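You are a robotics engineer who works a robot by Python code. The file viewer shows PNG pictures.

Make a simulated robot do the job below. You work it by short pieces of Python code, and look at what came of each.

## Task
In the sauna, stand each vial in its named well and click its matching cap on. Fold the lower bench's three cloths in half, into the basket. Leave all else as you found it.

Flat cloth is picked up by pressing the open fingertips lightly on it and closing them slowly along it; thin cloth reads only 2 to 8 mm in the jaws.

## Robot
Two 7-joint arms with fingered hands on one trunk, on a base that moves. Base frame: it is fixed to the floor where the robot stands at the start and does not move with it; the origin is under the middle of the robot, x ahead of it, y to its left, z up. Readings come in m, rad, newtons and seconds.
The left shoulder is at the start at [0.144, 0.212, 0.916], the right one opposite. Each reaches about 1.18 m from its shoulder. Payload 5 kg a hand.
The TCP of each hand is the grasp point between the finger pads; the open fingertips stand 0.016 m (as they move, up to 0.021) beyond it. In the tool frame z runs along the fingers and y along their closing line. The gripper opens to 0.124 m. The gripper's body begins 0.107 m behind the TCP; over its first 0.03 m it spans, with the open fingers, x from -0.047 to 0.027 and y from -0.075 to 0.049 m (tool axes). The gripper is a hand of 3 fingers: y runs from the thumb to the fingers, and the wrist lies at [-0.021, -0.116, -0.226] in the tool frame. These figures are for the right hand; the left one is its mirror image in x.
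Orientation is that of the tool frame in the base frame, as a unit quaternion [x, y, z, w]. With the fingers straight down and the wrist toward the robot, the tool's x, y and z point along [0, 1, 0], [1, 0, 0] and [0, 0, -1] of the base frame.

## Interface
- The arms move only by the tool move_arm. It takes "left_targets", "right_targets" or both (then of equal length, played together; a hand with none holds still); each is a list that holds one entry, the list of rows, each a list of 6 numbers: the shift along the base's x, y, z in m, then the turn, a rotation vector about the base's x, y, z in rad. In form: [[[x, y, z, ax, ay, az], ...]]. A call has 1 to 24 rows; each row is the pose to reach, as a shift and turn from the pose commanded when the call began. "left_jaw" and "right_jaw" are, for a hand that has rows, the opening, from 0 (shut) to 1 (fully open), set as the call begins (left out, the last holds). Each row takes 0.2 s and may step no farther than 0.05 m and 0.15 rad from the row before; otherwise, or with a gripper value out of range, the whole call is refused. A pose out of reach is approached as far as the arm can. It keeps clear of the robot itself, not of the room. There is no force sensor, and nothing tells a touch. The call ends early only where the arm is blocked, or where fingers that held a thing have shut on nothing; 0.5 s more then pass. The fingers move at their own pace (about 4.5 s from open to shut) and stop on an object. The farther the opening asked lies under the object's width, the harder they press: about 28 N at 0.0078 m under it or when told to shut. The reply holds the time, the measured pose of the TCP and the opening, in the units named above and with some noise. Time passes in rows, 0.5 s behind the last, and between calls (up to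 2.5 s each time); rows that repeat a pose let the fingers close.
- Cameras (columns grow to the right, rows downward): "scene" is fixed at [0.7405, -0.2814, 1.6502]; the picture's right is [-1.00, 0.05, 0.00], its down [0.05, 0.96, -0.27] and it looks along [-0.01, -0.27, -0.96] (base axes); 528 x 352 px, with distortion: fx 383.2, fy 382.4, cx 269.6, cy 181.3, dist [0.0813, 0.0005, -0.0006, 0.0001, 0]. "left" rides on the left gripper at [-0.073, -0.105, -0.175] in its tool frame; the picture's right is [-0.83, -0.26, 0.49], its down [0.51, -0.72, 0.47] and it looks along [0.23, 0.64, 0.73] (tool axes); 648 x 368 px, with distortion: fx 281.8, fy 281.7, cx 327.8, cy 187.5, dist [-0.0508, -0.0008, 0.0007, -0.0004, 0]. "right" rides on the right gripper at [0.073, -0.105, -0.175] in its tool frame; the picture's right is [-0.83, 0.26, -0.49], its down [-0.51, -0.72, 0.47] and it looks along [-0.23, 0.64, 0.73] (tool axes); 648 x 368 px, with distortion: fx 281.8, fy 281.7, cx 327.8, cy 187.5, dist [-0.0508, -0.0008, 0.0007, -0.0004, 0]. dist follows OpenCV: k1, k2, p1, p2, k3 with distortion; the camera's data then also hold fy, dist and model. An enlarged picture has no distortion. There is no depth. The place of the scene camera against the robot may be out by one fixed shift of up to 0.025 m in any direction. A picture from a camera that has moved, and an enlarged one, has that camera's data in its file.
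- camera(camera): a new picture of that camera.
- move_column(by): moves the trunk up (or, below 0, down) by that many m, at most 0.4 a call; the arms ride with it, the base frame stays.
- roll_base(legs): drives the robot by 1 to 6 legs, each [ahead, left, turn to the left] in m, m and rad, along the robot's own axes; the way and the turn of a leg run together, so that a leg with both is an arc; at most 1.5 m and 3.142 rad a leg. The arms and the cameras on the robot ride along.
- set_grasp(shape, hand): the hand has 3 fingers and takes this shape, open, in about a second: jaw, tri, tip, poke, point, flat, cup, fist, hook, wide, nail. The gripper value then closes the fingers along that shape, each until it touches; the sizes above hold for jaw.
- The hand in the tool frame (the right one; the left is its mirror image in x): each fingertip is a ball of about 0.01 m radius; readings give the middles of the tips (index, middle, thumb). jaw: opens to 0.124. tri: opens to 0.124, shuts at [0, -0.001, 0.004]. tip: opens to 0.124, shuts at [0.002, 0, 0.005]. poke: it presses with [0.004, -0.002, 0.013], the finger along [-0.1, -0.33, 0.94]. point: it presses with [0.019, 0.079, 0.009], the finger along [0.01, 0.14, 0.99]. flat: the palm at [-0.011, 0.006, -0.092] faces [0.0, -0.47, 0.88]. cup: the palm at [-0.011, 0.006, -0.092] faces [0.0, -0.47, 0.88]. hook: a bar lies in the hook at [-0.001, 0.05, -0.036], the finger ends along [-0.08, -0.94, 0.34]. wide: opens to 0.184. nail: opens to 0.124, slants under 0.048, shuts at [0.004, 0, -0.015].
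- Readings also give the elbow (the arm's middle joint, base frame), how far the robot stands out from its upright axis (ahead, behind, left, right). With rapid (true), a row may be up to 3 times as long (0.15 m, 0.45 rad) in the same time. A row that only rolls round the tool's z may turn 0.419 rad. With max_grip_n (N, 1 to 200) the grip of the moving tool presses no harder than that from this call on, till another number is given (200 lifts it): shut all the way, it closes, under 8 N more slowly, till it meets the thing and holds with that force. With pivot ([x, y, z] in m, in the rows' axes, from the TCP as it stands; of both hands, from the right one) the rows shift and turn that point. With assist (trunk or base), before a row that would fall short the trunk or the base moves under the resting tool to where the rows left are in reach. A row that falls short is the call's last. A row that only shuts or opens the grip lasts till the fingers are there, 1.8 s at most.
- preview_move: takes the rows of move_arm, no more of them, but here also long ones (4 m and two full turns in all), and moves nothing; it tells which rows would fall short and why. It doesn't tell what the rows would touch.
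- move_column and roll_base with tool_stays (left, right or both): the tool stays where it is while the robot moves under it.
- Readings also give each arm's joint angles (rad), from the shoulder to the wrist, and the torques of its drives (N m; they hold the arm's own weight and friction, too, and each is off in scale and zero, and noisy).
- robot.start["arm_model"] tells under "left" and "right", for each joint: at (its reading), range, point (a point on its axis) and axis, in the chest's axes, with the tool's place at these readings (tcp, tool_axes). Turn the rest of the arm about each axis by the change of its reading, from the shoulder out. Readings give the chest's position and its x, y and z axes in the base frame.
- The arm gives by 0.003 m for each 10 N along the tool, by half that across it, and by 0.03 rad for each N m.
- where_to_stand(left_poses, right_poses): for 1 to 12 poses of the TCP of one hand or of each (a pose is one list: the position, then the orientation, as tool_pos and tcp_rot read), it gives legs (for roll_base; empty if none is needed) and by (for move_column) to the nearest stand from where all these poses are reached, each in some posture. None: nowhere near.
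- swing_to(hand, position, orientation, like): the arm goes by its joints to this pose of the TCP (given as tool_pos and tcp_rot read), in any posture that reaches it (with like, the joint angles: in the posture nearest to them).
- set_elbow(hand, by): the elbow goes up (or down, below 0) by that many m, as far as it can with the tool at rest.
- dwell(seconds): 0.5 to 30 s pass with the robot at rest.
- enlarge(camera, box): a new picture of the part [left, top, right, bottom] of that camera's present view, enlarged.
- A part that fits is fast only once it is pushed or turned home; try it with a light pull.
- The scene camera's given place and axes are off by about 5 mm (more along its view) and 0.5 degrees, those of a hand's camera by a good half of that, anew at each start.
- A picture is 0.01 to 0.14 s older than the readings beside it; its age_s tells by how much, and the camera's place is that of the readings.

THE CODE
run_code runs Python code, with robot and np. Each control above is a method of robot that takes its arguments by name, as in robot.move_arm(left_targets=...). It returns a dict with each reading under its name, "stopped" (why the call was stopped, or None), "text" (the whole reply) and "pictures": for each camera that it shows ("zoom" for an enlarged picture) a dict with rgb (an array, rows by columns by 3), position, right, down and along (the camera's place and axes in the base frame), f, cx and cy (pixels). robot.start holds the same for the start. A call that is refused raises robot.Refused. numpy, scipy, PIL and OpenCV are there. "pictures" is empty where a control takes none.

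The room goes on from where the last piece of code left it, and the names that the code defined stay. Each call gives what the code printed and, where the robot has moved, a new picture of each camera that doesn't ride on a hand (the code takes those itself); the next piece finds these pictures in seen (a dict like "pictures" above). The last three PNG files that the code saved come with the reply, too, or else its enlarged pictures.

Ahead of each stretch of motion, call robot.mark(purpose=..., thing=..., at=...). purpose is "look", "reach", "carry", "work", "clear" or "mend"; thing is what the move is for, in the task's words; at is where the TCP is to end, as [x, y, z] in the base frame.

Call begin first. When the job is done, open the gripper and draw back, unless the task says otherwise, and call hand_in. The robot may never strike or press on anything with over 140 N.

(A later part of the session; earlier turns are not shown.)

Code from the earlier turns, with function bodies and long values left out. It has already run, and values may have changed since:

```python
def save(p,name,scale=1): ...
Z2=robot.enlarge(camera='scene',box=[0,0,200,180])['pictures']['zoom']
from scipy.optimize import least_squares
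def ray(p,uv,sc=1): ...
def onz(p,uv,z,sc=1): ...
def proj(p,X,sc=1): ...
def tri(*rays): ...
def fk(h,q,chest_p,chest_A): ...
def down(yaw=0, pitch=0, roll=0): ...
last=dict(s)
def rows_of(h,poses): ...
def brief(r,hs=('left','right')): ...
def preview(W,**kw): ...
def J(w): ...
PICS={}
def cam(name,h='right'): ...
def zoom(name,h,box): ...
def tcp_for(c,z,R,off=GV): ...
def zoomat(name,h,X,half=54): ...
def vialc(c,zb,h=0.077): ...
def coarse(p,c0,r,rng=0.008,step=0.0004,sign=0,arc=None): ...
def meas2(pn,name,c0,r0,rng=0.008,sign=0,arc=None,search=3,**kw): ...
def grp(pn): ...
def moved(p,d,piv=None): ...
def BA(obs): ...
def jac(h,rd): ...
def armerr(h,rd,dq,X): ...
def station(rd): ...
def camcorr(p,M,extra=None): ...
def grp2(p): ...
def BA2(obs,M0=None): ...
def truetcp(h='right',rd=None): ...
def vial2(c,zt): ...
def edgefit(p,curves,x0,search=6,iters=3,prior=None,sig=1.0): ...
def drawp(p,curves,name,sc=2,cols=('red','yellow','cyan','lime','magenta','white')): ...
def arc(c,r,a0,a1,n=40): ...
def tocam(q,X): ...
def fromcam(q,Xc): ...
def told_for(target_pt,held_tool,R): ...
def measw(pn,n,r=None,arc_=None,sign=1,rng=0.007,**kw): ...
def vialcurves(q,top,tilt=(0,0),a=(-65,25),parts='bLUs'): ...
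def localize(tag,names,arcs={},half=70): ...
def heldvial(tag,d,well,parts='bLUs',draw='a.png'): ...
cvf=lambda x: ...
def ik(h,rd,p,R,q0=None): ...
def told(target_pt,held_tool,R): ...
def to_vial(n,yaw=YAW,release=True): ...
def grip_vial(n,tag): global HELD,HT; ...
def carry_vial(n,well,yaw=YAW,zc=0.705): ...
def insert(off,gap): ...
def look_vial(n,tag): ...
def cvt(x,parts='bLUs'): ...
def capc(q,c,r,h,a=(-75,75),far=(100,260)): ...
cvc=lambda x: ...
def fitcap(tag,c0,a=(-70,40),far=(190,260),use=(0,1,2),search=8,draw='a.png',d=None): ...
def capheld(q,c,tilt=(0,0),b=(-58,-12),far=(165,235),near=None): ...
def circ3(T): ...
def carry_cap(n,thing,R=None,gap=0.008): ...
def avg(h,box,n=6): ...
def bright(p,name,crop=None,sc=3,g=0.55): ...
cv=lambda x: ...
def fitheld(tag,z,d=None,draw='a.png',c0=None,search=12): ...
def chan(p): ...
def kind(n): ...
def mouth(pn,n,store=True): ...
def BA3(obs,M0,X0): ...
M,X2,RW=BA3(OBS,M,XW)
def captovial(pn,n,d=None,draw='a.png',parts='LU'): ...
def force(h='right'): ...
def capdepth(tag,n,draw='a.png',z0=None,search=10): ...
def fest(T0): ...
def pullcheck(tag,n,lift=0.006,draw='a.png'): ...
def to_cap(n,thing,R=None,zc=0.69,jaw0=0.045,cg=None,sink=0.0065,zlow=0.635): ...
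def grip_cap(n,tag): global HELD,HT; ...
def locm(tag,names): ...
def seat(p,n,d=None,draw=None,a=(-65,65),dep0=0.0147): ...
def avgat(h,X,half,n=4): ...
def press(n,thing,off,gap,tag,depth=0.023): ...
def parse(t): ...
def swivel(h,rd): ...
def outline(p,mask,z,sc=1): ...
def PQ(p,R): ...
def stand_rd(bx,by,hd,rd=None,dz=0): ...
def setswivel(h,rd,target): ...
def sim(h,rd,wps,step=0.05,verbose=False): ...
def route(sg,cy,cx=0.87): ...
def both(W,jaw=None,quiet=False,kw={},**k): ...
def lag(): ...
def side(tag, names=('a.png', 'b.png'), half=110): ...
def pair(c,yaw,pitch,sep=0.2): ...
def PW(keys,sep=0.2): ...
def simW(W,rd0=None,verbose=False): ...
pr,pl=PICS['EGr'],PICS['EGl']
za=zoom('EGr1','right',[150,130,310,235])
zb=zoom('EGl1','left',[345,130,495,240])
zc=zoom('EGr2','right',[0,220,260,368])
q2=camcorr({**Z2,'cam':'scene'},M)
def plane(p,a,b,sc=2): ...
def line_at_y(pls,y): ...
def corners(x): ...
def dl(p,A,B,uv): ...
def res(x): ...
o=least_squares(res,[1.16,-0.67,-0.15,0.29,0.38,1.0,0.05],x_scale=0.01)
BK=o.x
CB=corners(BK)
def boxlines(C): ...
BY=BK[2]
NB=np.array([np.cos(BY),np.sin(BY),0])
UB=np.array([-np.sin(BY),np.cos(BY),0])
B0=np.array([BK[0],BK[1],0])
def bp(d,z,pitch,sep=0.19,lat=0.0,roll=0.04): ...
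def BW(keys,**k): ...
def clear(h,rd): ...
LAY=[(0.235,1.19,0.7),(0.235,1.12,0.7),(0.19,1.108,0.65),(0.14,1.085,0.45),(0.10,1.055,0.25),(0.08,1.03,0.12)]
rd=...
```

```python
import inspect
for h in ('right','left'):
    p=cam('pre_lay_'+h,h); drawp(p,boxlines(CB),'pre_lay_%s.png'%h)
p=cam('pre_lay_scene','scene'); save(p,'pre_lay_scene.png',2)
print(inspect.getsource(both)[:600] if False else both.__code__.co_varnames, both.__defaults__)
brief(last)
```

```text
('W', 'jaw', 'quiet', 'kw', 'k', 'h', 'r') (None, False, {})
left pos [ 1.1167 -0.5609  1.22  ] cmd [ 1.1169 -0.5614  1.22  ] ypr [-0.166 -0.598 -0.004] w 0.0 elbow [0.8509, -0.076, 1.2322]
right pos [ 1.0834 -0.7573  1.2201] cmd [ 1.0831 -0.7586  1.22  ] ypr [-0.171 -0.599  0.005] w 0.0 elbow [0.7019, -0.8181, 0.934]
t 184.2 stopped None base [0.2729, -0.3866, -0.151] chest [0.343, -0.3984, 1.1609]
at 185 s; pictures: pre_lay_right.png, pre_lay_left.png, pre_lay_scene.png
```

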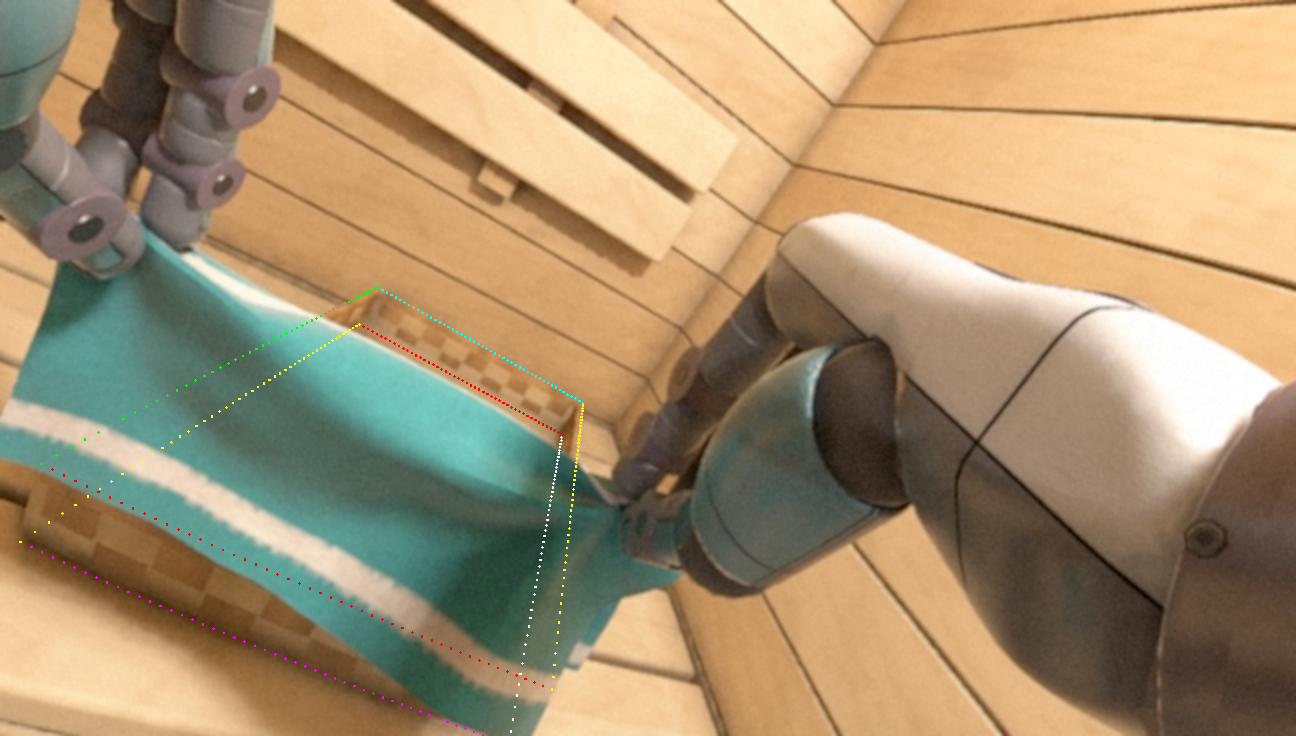

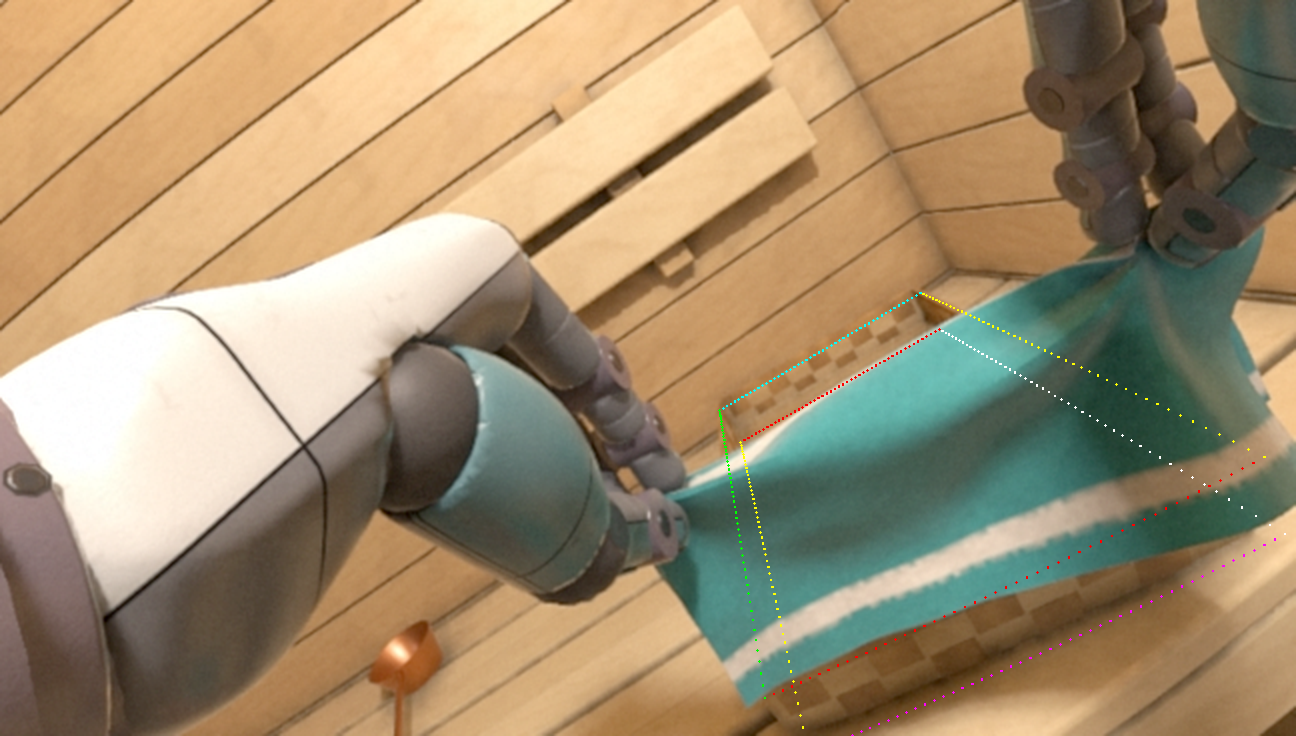

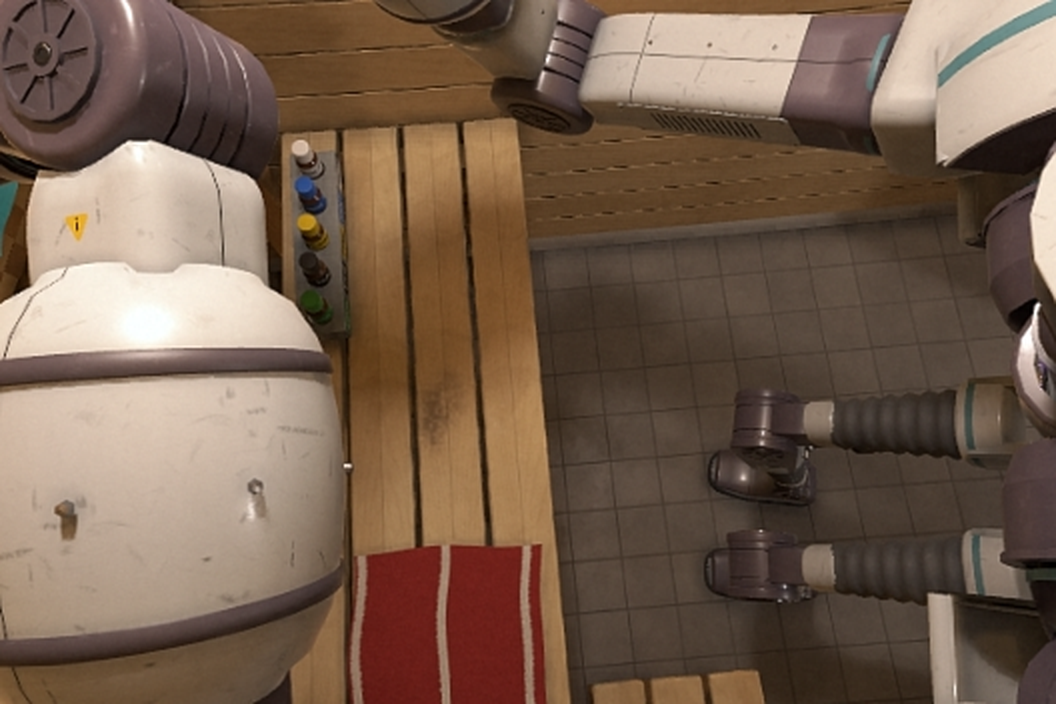

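```python
c=bp(*LAY[0]); robot.mark(purpose='carry',thing='teal cloth',at=list(map(float,(c['right'][0]+c['left'][0])/2)))
r=both(BW([(0.08,1.215,0.65),LAY[0]]),v=0.035,v0=0.012,v1=0.012)
for h in ('right','left'):
    p=cam('lay0_'+h,h); drawp(p,boxlines(CB),'lay0_%s.png'%h)
```

```text
right pos [ 1.3749 -0.799   1.1893] cmd [ 1.3746 -0.7991  1.19  ] ypr [-0.15 -0.7   0.04] w 0.0 elbow [0.7671, -0.7719, 1.0478]
left pos [ 1.4031 -0.6114  1.1894] cmd [ 1.403  -0.6112  1.19  ] ypr [-0.153 -0.699 -0.036] w 0.0 elbow [0.867, -0.2412, 1.2041]
t 188.0 stopped None base [0.2729, -0.3866, -0.151] chest [0.3431, -0.3985, 1.1609]
at 189 s; pictures: scene, lay0_right.png, lay0_left.png
```

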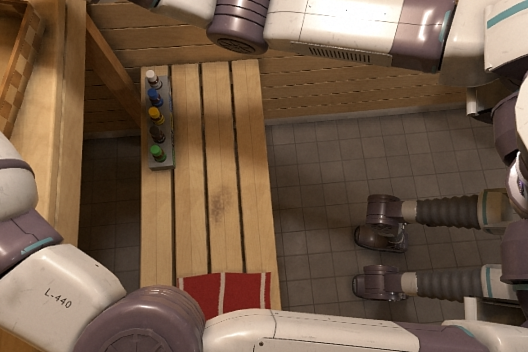

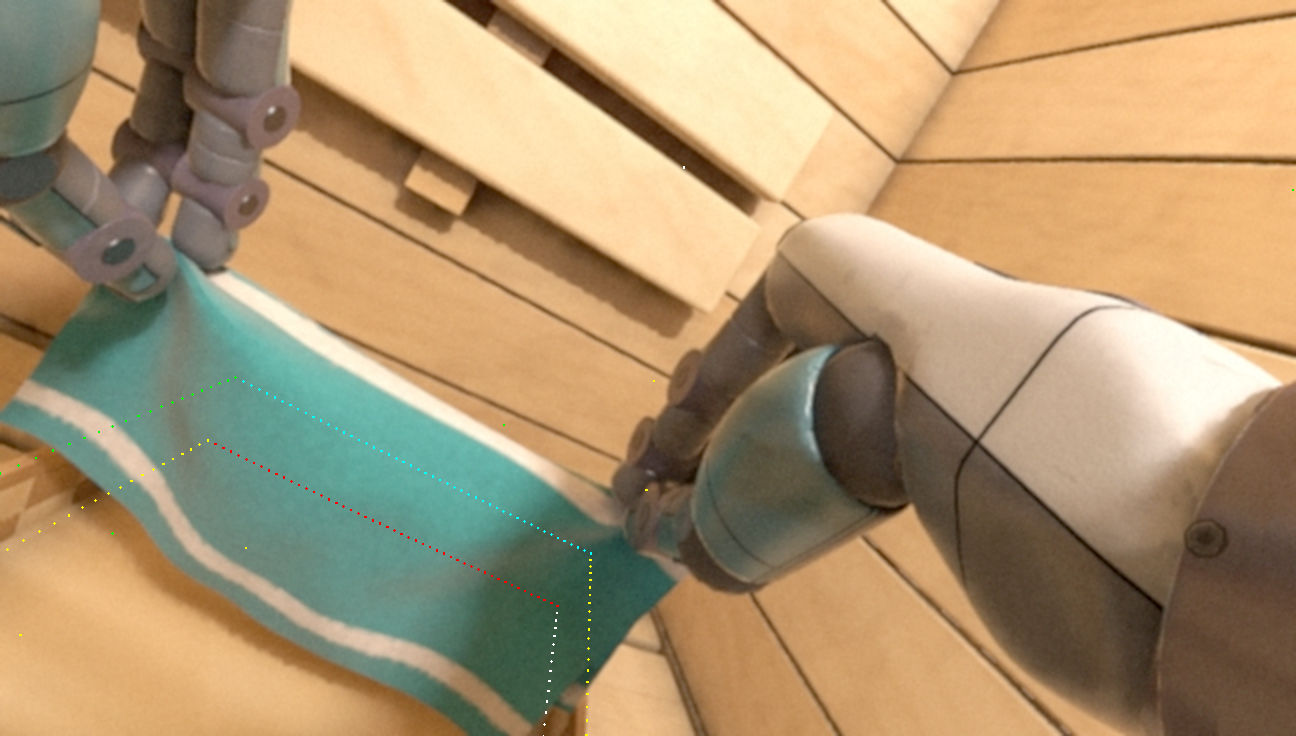

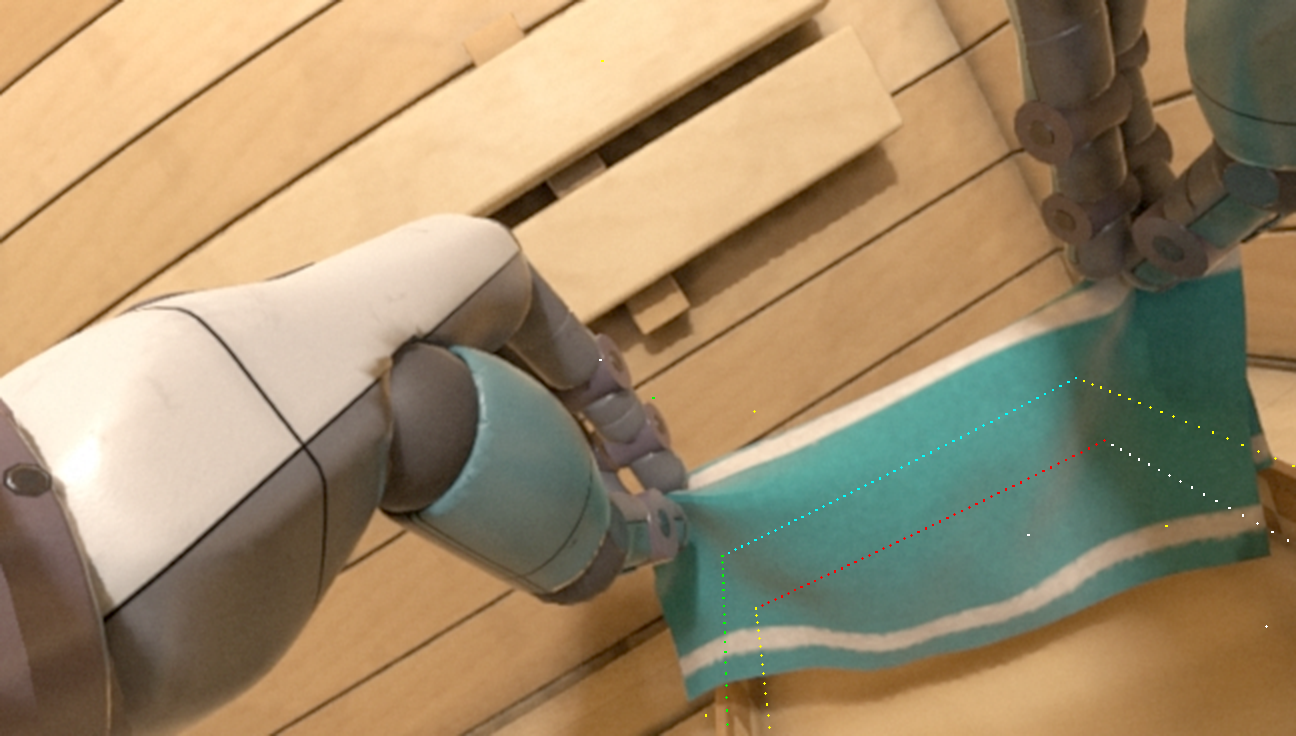

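```python
pr,pl=PICS['lay0_right'],PICS['lay0_left']
def tri2(a,b,sc=2):
    o1,v1=ray(a[0],a[1],sc); o2,v2=ray(b[0],b[1],sc)
    t=np.linalg.lstsq(np.c_[v1,-v2],o2-o1,rcond=None)[0]; A=o1+t[0]*v1; B=o2+t[1]*v2
    return (A+B)/2,np.linalg.norm(A-B)
def bk(X): X=np.array(X)-B0; return np.array([X@NB,X@UB,X[2]]).round(4)
for n,a,b in [('near L',(-3,418),(689,699)),('far R',(567,712),(1273,465)),('top R',(680,577),(1240,255))]:
    X,e=tri2((pr,a),(pl,b)); print(n,bk(X),round(e,4))
for z in (1.07,1.08,1.09): print('near R',bk(onz(pl,(1269,555),z,2)))
print('left rim',bk(onz(pl,(718,700),1.049,2)),bk(onz(pl,(733,700),1.049,2)),bk(onz(pr,(10,470),1.049,2)))
print('right rim',bk(onz(pl,(1290,465),1.049,2)),bk(onz(pl,(1280,475),1.049,2)),bk(onz(pr,(587,700),1.049,2)))
z1=zoom('a','left',[560,190,648,300]); z2=zoom('b','right',[240,310,320,368]); z3=zoom('c','left',[320,310,420,368])
save(z1,'z1.png');save(z2,'z2.png');save(z3,'z3.png')
```

```text
near L [0.2597 0.1436 1.0798] 0.0048
far R [ 0.2536 -0.12    1.0696] 0.0036
top R [ 0.2338 -0.1193  1.1644] 0.0042
near R [ 0.219  -0.0847  1.07  ]
near R [ 0.2096 -0.0787  1.08  ]
near R [ 0.2002 -0.0728  1.09  ]
left rim [0.2922 0.1463 1.049 ] [0.2879 0.1372 1.049 ] [0.269  0.1404 1.049 ]
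right rim [ 0.2751 -0.1408  1.049 ] [ 0.2726 -0.1337  1.049 ] [ 0.2871 -0.1407  1.049 ]
at 189 s; pictures: z1.png, z2.png, z3.png
```

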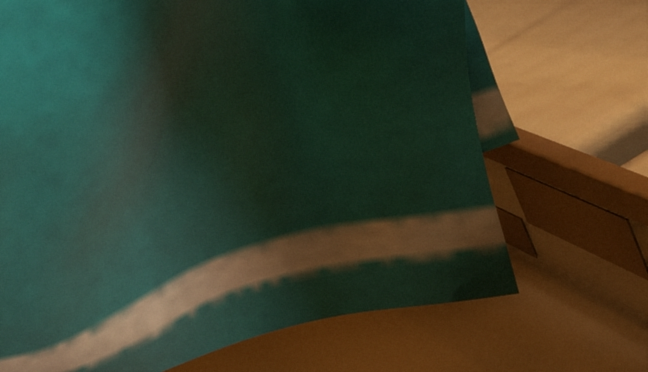

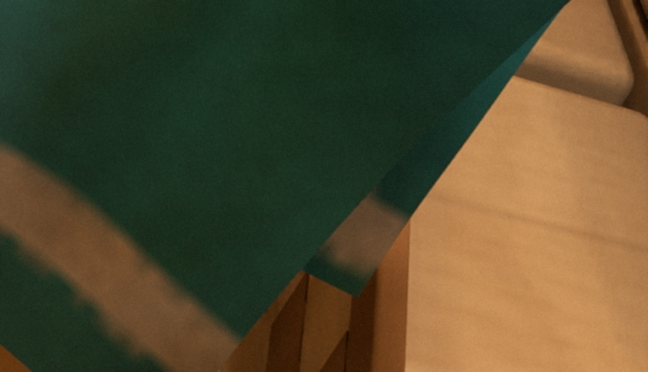

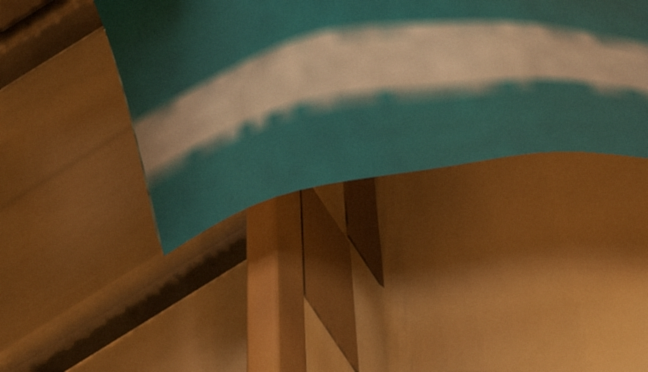

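```python
c=bp(0.235,1.135,0.7,lat=-0.008); robot.mark(purpose='carry',thing='teal cloth',at=list(map(float,(c['right'][0]+c['left'][0])/2)))
W=BW([(0.238,1.178,0.7),(0.24,1.135,0.7)],sep=0.186,lat=-0.009,roll=0.02)
r=both(W,v=0.012,v0=0.006,v1=0.006,blend=0.01)
for h in ('right','left'):
    p=cam('lay1_'+h,h); drawp(p,[],'lay1_%s.png'%h)
```

```text
right pos [ 1.3788 -0.8064  1.1348] cmd [ 1.3784 -0.8067  1.135 ] ypr [-0.154 -0.701  0.025] w 0.0 elbow [0.758, -0.773, 1.0159]
left pos [ 1.4063 -0.6221  1.1347] cmd [ 1.4063 -0.6228  1.135 ] ypr [-0.151 -0.696 -0.021] w 0.0 elbow [0.8681, -0.252, 1.1738]
t 191.0 stopped None base [0.2729, -0.3866, -0.151] chest [0.343, -0.3986, 1.1609]
at 191 s; pictures: scene, lay1_right.png, lay1_left.png
```

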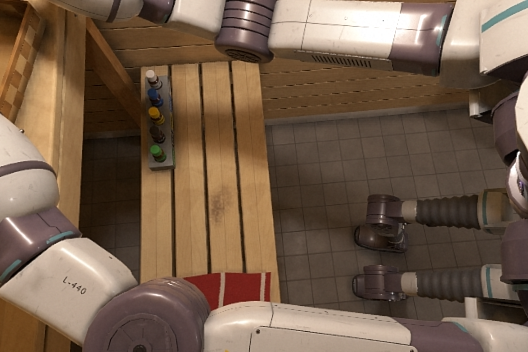

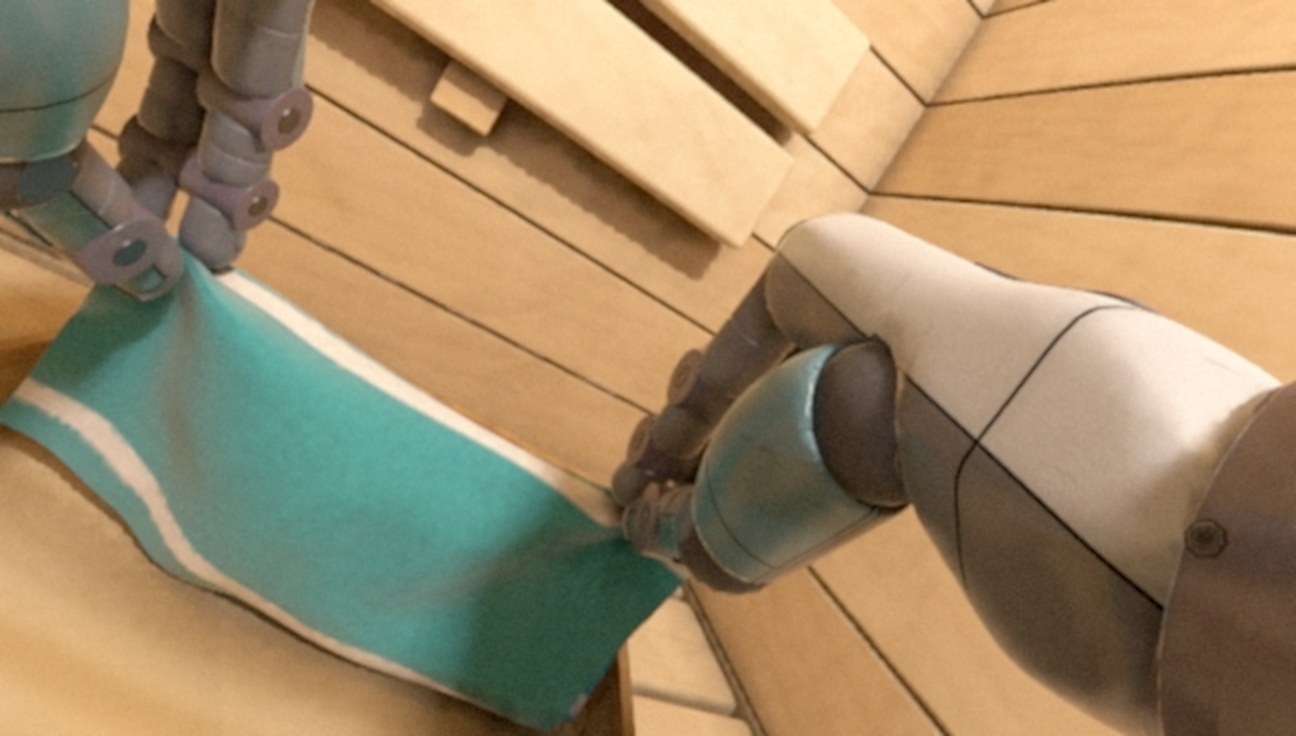

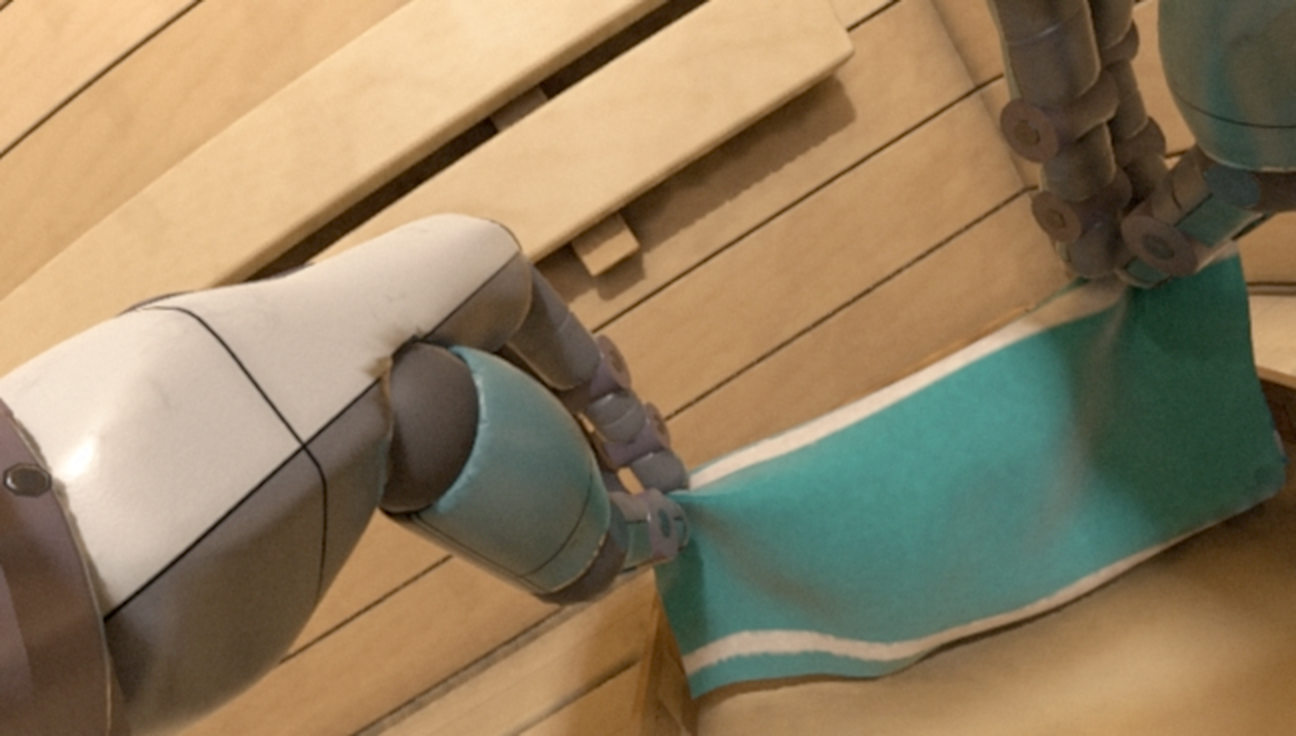

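```python
z3=zoom('c','left',[300,270,420,368]); z2=zoom('b','right',[230,290,340,368]); z1=zoom('a','left',[560,160,648,290])
for z,n in ((z1,'z1'),(z2,'z2'),(z3,'z3')): drawp(z,[],n+'.png',sc=1); print(z['rgb'].shape)
```

```text
(372, 648, 3)
(372, 648, 3)
(372, 648, 3)
at 191 s; pictures: z1.png, z2.png, z3.png
```

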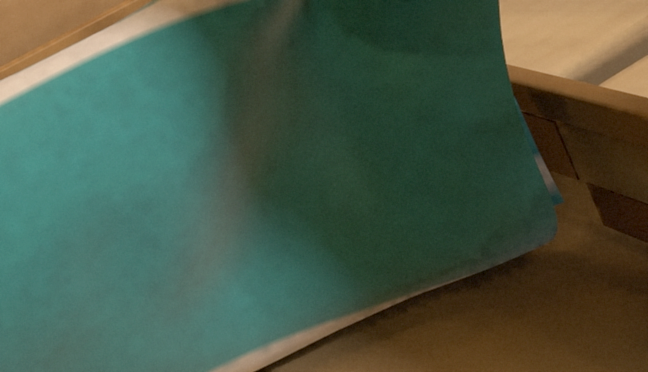

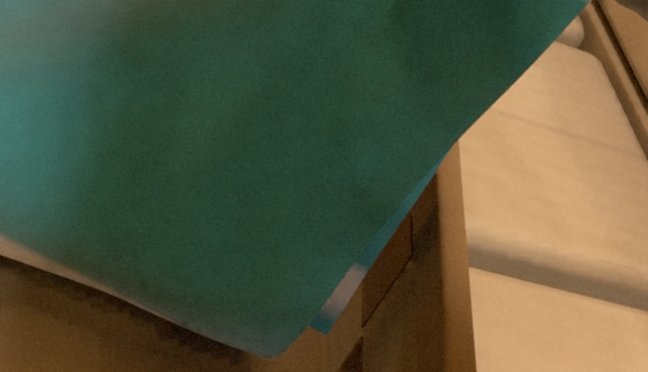

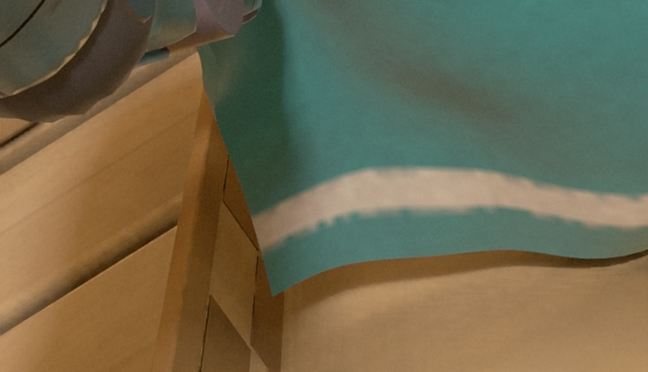

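```python
def onlat(p,uv,lat,sc=1):
    o,v=ray(p,uv,sc); t=(lat-(o-B0)@UB)/(v@UB); return bk(o+t*v)
print('L foot',onlat(z3,(281,350),0.135),onlat(z3,(284,300),0.135))
print('R foot',onlat(z1,(602,224),-0.133),onlat(z1,(646,242),-0.133),onlat(z2,(362,340),-0.133))
print('L rim',bk(onz(z3,(155,360),1.049)),bk(onz(z3,(180,360),1.049)))
print('R rim',bk(onz(z1,(640,96),1.049)),bk(onz(z1,(640,110),1.049)),bk(onz(z2,(475,360),1.049)),bk(onz(z2,(455,360),1.049)))
print('far R corner',bk(tri2((z1,(562,201)),(z2,(328,333)),1)[0]),'near R bend',bk(tri2((z1,(550,243)),(z2,(274,356)),1)[0]))
```

```text
L foot [0.256 0.135 1.018] [0.2721 0.135  1.0174]
R foot [ 0.2509 -0.133   1.0092] [ 0.2412 -0.133   1.0088] [ 0.2425 -0.133   1.0246]
L rim [0.2326 0.1487 1.049 ] [0.2296 0.1415 1.049 ]
R rim [ 0.2392 -0.1413  1.049 ] [ 0.235  -0.1369  1.049 ] [ 0.2206 -0.141   1.049 ] [ 0.2189 -0.1369  1.049 ]
far R corner [ 0.2608 -0.1346  1.009 ] near R bend [ 0.2612 -0.1281  0.9983]
at 191 s; pictures: none, as the robot has not moved
```

```python
LAY2=[(0.205,1.122,0.68),(0.17,1.105,0.58),(0.13,1.08,0.42),(0.095,1.055,0.25),(0.07,1.033,0.12)]
ps=[bp(*k,sep=s,lat=l,roll=0.04) for k,s,l in zip(LAY2,(0.19,0.192,0.194,0.195,0.195),(-0.006,-0.003,-0.001,0,0))]
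W={h:[p[h] for p in ps] for h in ('right','left')}
out=simW(W)
for h in out: print(h,clear(h,out[h]),swivel(h,out[h]))
preview(W)
```

```text
right elbow ymin -0.81 dist 0.77-0.80 margin 0.44 j6 at [ 1.21 -0.78  1.03] err 0.000 end elbow [ 0.72 -0.81  0.96 22.4 ]
left elbow ymin -0.20 dist 0.79-0.83 margin 0.61 j2 at [ 1.37 -0.61  1.12] err 0.000 end elbow [ 0.87 -0.17  1.16 80.3 ]
right [0.146, 0.113, 0.214, 0.294] (22.4, 0.766)
left [0.146, 0.137, 0.163, 0.169] (80.3, 0.795)
every row is in reach
left fingertips at the last pose, as now bent (base frame): [[1.246, -0.594, 1.029], [1.247, -0.57, 1.029], [1.227, -0.584, 1.029]]
right fingertips at the last pose, as now bent (base frame): [[1.213, -0.768, 1.029], [1.215, -0.792, 1.028], [1.201, -0.776, 1.029]]
at 191 s; pictures: scene
```

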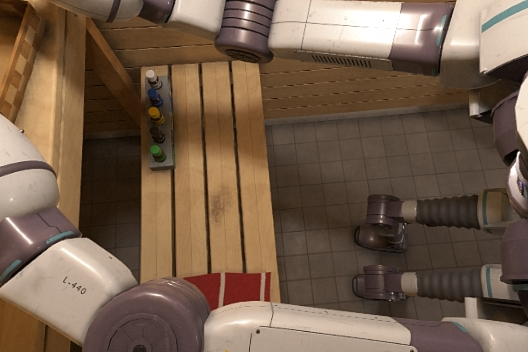

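```python
robot.mark(purpose='work',thing='teal cloth',at=list(map(float,(W['right'][-1][0]+W['left'][-1][0])/2)))
r=both(W,v=0.016,v0=0.008,v1=0.005,blend=0.02)
for h in ('right','left'):
    p=cam('lay2_'+h,h); drawp(p,[],'lay2_%s.png'%h)
lag()
```

```text
right pos [ 1.2115 -0.7761  1.0332] cmd [ 1.211  -0.7769  1.033 ] ypr [-0.151 -0.12   0.042] w 0.0 elbow [0.7239, -0.803, 0.962]
left pos [ 1.2398 -0.5835  1.0335] cmd [ 1.2402 -0.5841  1.033 ] ypr [-0.151 -0.117 -0.042] w 0.0 elbow [0.8711, -0.164, 1.1621]
t 195.1 stopped None base [0.2729, -0.3866, -0.151] chest [0.3429, -0.3983, 1.1608]
left lag [-0.0004  0.0006  0.0005] tips [[-0.0088, 0.006, 0.0057], [0.0155, 0.0017, 0.0041], [-0.0015, -0.0133, 0.003]] tq [50.02, 0.16, 4.58, -2.83, -1.6, 0.52, -0.27]
right lag [0.0005 0.0008 0.0002] tips [[0.0088, 0.0001, 0.0044], [-0.0153, 0.0054, 0.0038], [-0.0012, -0.0103, 0.0024]] tq [44.92, 6.34, 7.57, 12.38, -0.58, 1.35, 0.31]
at 195 s; pictures: scene, lay2_right.png, lay2_left.png
```

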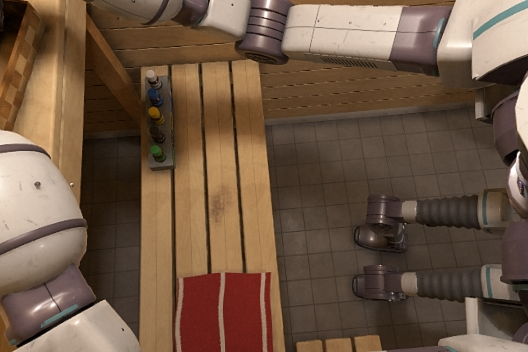

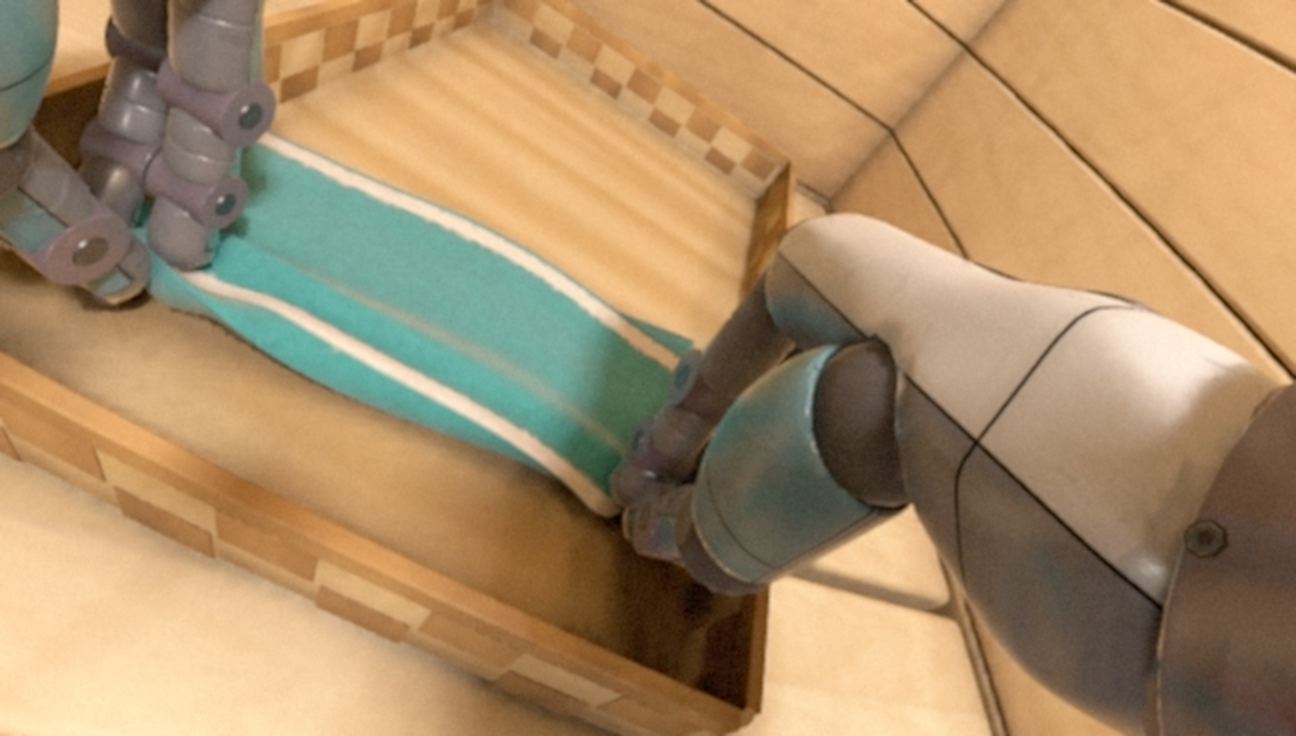

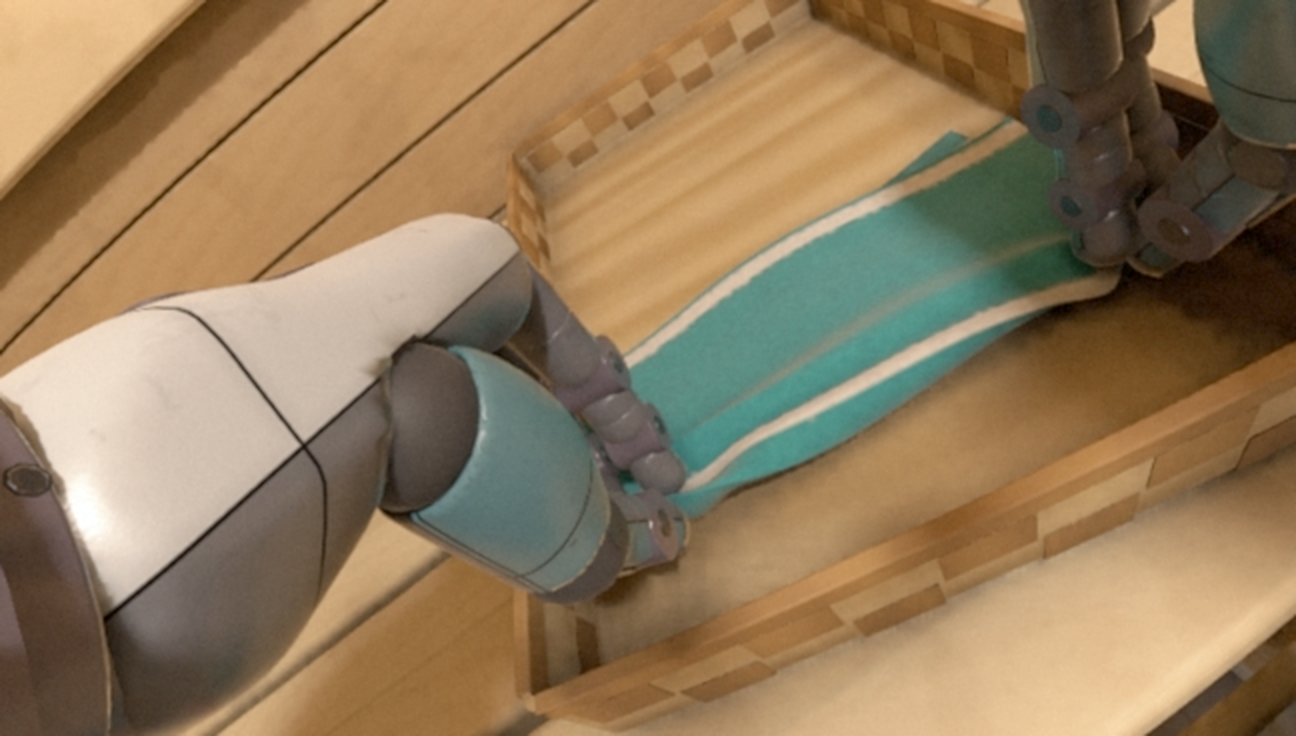

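```python
ps=[bp(0.07,1.036,0.12,sep=0.195),bp(0.066,1.075,0.15,sep=0.195),bp(0.05,1.13,0.2,sep=0.2)]
W={h:[p[h] for p in ps] for h in ('right','left')}
robot.mark(purpose='clear',thing='teal cloth',at=list(map(float,(W['right'][-1][0]+W['left'][-1][0])/2)))
r=both(W,jaw=J(0.028),v=0.022,v0=0.004,v1=0.012,blend=0.01,pre=4)
for h in ('right','left'):
    p=cam('lay3_'+h,h); drawp(p,[],'lay3_%s.png'%h)
print({k:v for k,v in last.items() if k not in('pictures','text')})
```

```text
right pos [ 1.1912 -0.776   1.1302] cmd [ 1.1909 -0.7764  1.13  ] ypr [-0.154 -0.201  0.041] w 0.0277 elbow [0.733, -0.814, 0.999]
left pos [ 1.2206 -0.5777  1.1294] cmd [ 1.2208 -0.5786  1.13  ] ypr [-0.151 -0.196 -0.039] w 0.0304 elbow [0.867, -0.1491, 1.2088]
t 198.2 stopped None base [0.2729, -0.3866, -0.151] chest [0.3428, -0.3987, 1.1632]
{'stopped': None, 't': 198.2, 'left_tool_pos': [1.2206, -0.5777, 1.1294], 'left_tcp_rot': [0.756, 0.647, 0.049, 0.087], 'left_width': 0.0304, 'left_shape': 'jaw', 'left_fingertips': [[-0.0079, 0.0244, 0.0052], [0.016, 0.0238, 0.0055], [0.0002, -0.0251, 0.0032]], 'left_joint angles': [2.248, 0.316, -1.351, 1.306, 0.918, -1.339, 1.005], 'left_joint torques': [48.95, -0.8, 4.59, -2.84, -1.8, 1.08, -0.14], 'left_elbow': [0.867, -0.1491, 1.2088], 'right_tool_pos': [1.1912, -0.776, 1.1302], 'right_tcp_rot': [0.754, 0.649, 0.081, 0.063], 'right_width': 0.0277, 'right_shape': 'jaw', 'right_fingertips': [[0.0095, 0.0237, 0.0053], [-0.0152, 0.0245, 0.0041], [-0.0001, -0.0251, 0.0038]], 'right_joint angles': [1.728, 0.312, -0.267, 1.421, 0.405, -1.641, 0.23], 'right_joint torques': [45.27, 4.88, 7.38, 11.01, -0.25, 1.47, 0.32], 'right_elbow': [0.733, -0.814, 0.999], 'trunk travel left (down, up)': [-0.342, 0.221], 'robot x, y, heading': [0.2729, -0.3866, -0.151], 'stands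 out': [1.03, 0.29, 0.42, 0.43], 'chest position': [0.3428, -0.3987, 1.1632], 'chest axes': [[0.8303, -0.13, -0.5419], [0.1547, 0.988, 0.0], [0.5354, -0.0838, 0.8404]], 'arm_model': {'left': {'at': [2.14728, 0.33022, -1.26449, 1.79909, 0.78365, -1.70257, 1.29224], 'range': [[-1.15192, 2.96706], [-0.40143, 2.56563], [-2.56563, 2.56563], [0.03491, 2.51327], [-2.86234, 2.86234], [-2.00713, 2.00713], [-3.00197, 3.00197]], 'point': [[0.02, 0.1279, 0.0], [0.02, 0.2117, 0.0], [0.1338, 0.2582, 0.074], [0.4028, 0.3344, 0.2618], [0.419, 0.2039, 0.3248], [0.3928, -0.082, 0.4129], [0.4473, -0.0818, 0.4051]], 'axis': [[0.0, -1.0, 0.0], [-0.5451, 0.0, 0.8384], [-0.7931, -0.3242, -0.5156], [0.6017, -0.2852, -0.7461], [0.0872, 0.952, -0.2935], [-0.1343, -0.2807, -0.9503], [-0.99, -0.0039, 0.1411]], 'slides': [False, False, False, False, False, False, False], 'tcp': [0.6341, -0.1026, 0.335], 'tool_axes': [[-0.0047, 1.0, -0.0054], [0.7085, 0.0071, 0.7057], [0.7057, -0.0005, -0.7085]]}, 'right': {'at': [-0.20525, 0.86952, 1.40098, 2.16979, 1.48161, -1.37724, -0.08954], 'range': [[-1.15192, 2.96706], [-0.40143, 2.56563], [-2.56563, 2.56563], [0.03491, 2.51327], [-2.86234, 2.86234], [-2.00713, 2.00713], [-3.00197, 3.00197]], 'point': [[0.02, -0.128, 0.0], [0.02, -0.2117, 0.0], [0.0011, -0.3214, -0.0906], [-0.0314, -0.6001, -0.2769], [0.0188, -0.649, -0.1491], [0.1202, -0.6773, 0.1322], [0.1745, -0.6772, 0.1239]], 'axis': [[0.0, -1.0, 0.0], [-0.979, 0.0, 0.2038], [-0.1315, -0.7641, -0.6316], [-0.9386, -0.109, 0.3273], [0.3375, -0.0944, 0.9366], [-0.0127, -0.9953, -0.0958], [0.9886, 0.0019, -0.1507]], 'slides': [False, False, False, False, False, False, False], 'tcp': [0.3606, -0.6552, 0.0519], 'tool_axes': [[-0.0008, 1.0, 0.0075], [0.7153, -0.0046, 0.6988], [0.6988, 0.0059, -0.7153]]}}, "right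 joints allow a turn about the tool's z of": [1.047, -1.745], 'stopped in leg 1': 'the robot was blocked; the commanded pose is now the measured one', "left joints allow a turn about the tool's z of": [1.745, -1.571]}
at 198 s; pictures: scene, lay3_right.png, lay3_left.png
```

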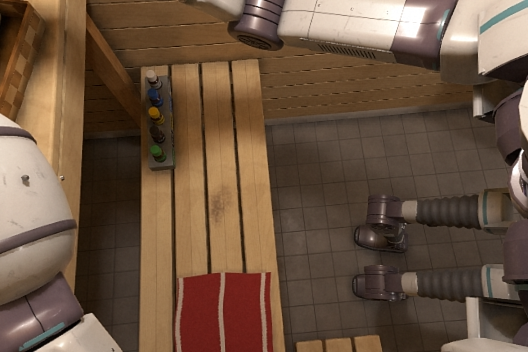

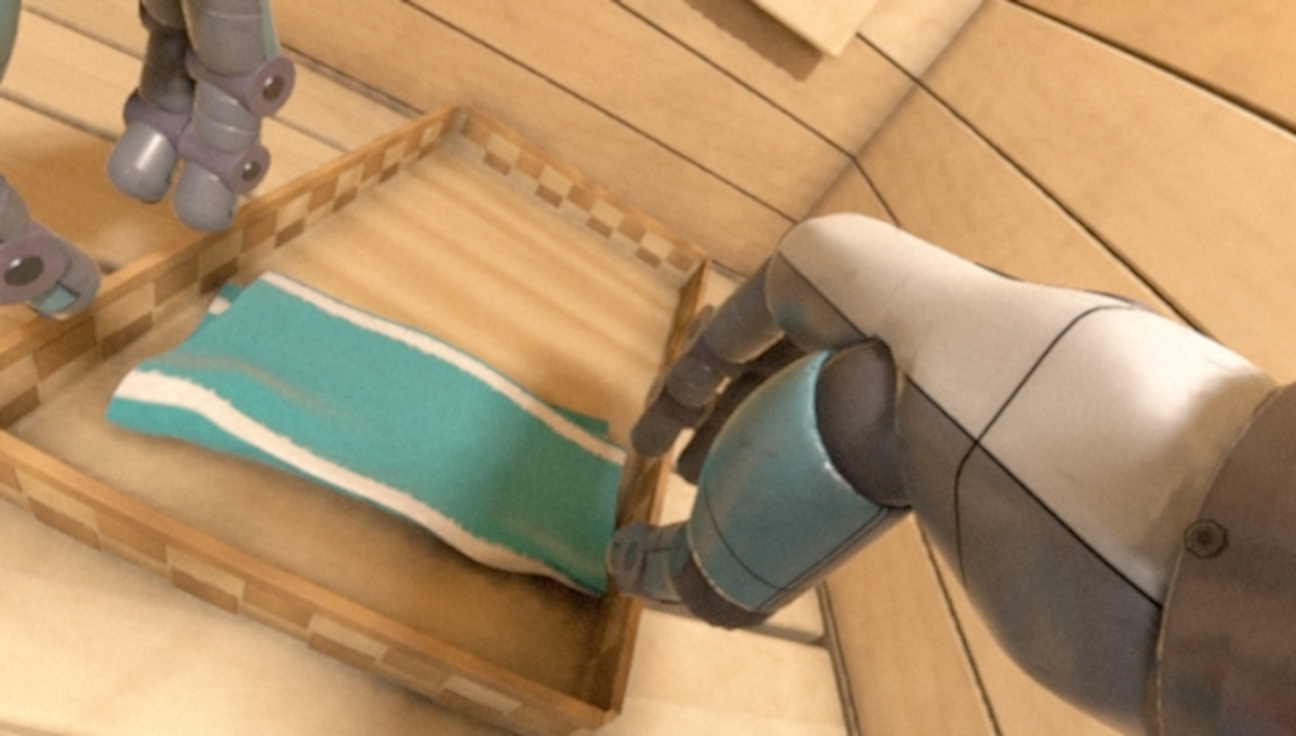

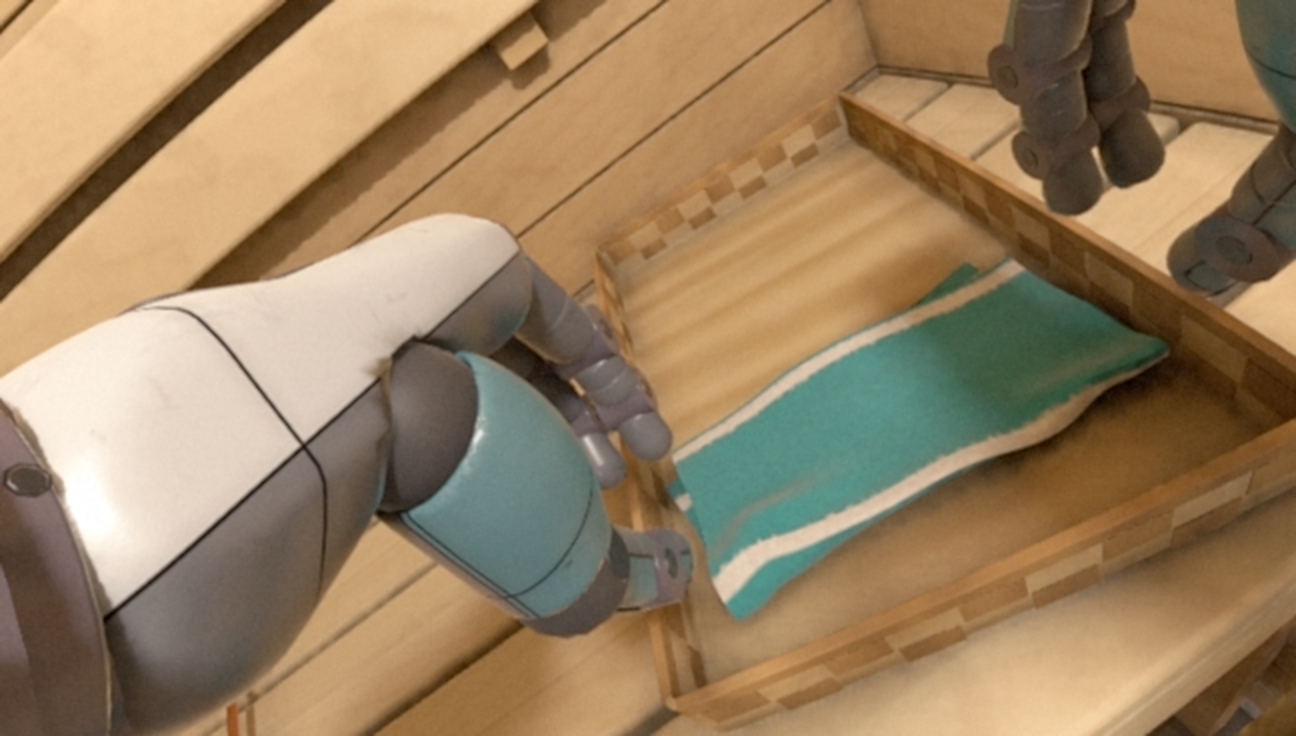

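```python
pr,pl=PICS['lay3_right'],PICS['lay3_left']
for n,a,b in [('top L',(268,270),(675,456)),('bot L',(228,282),(668,486)),('top R',(626,452),(1012,258)),('bot R',(608,424),(967,262)),('fold L',(108,420),(742,618)),('fold R',(602,595),(1168,350))]:
    print(n,bk(tri2((pr,a),(pl,b))[0]),bk(onz(pr,a,1.012,2)),bk(onz(pl,b,1.012,2)))
for n,a,b in [('nr',(612,712),None),('nl',None,(672,706)),('fl',(458,104),(597,248)),('fr',(710,260),(842,92))]:
    print(n,bk(onz(pr,a,1.049,2)) if a else '',bk(onz(pl,b,1.049,2)) if b else '')
z=zoom('redsc','scene',[160,255,300,352]); save(z,'z1.png',2)
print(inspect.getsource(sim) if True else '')
```

```text
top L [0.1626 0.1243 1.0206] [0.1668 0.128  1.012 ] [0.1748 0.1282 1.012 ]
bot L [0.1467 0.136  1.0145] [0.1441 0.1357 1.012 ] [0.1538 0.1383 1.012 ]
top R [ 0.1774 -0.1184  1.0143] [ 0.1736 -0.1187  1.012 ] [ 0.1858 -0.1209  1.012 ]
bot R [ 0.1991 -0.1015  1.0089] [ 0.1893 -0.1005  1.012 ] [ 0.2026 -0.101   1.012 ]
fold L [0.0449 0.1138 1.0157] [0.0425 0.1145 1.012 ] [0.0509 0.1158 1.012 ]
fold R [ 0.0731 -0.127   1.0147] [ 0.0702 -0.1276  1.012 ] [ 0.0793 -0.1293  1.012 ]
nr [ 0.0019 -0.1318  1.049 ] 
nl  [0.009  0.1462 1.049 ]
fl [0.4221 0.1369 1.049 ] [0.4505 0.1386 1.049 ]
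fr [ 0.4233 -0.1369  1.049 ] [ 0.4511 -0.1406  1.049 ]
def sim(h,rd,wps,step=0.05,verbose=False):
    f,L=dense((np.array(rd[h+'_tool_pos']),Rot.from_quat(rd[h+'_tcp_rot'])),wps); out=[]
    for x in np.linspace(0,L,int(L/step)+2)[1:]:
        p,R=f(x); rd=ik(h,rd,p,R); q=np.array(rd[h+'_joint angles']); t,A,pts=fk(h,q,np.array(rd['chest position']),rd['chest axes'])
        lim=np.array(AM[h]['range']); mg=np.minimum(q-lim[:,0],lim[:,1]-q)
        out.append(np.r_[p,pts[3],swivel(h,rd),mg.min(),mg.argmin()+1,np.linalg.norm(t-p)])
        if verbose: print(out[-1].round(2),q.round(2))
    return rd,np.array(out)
at 198 s; pictures: z1.png
```

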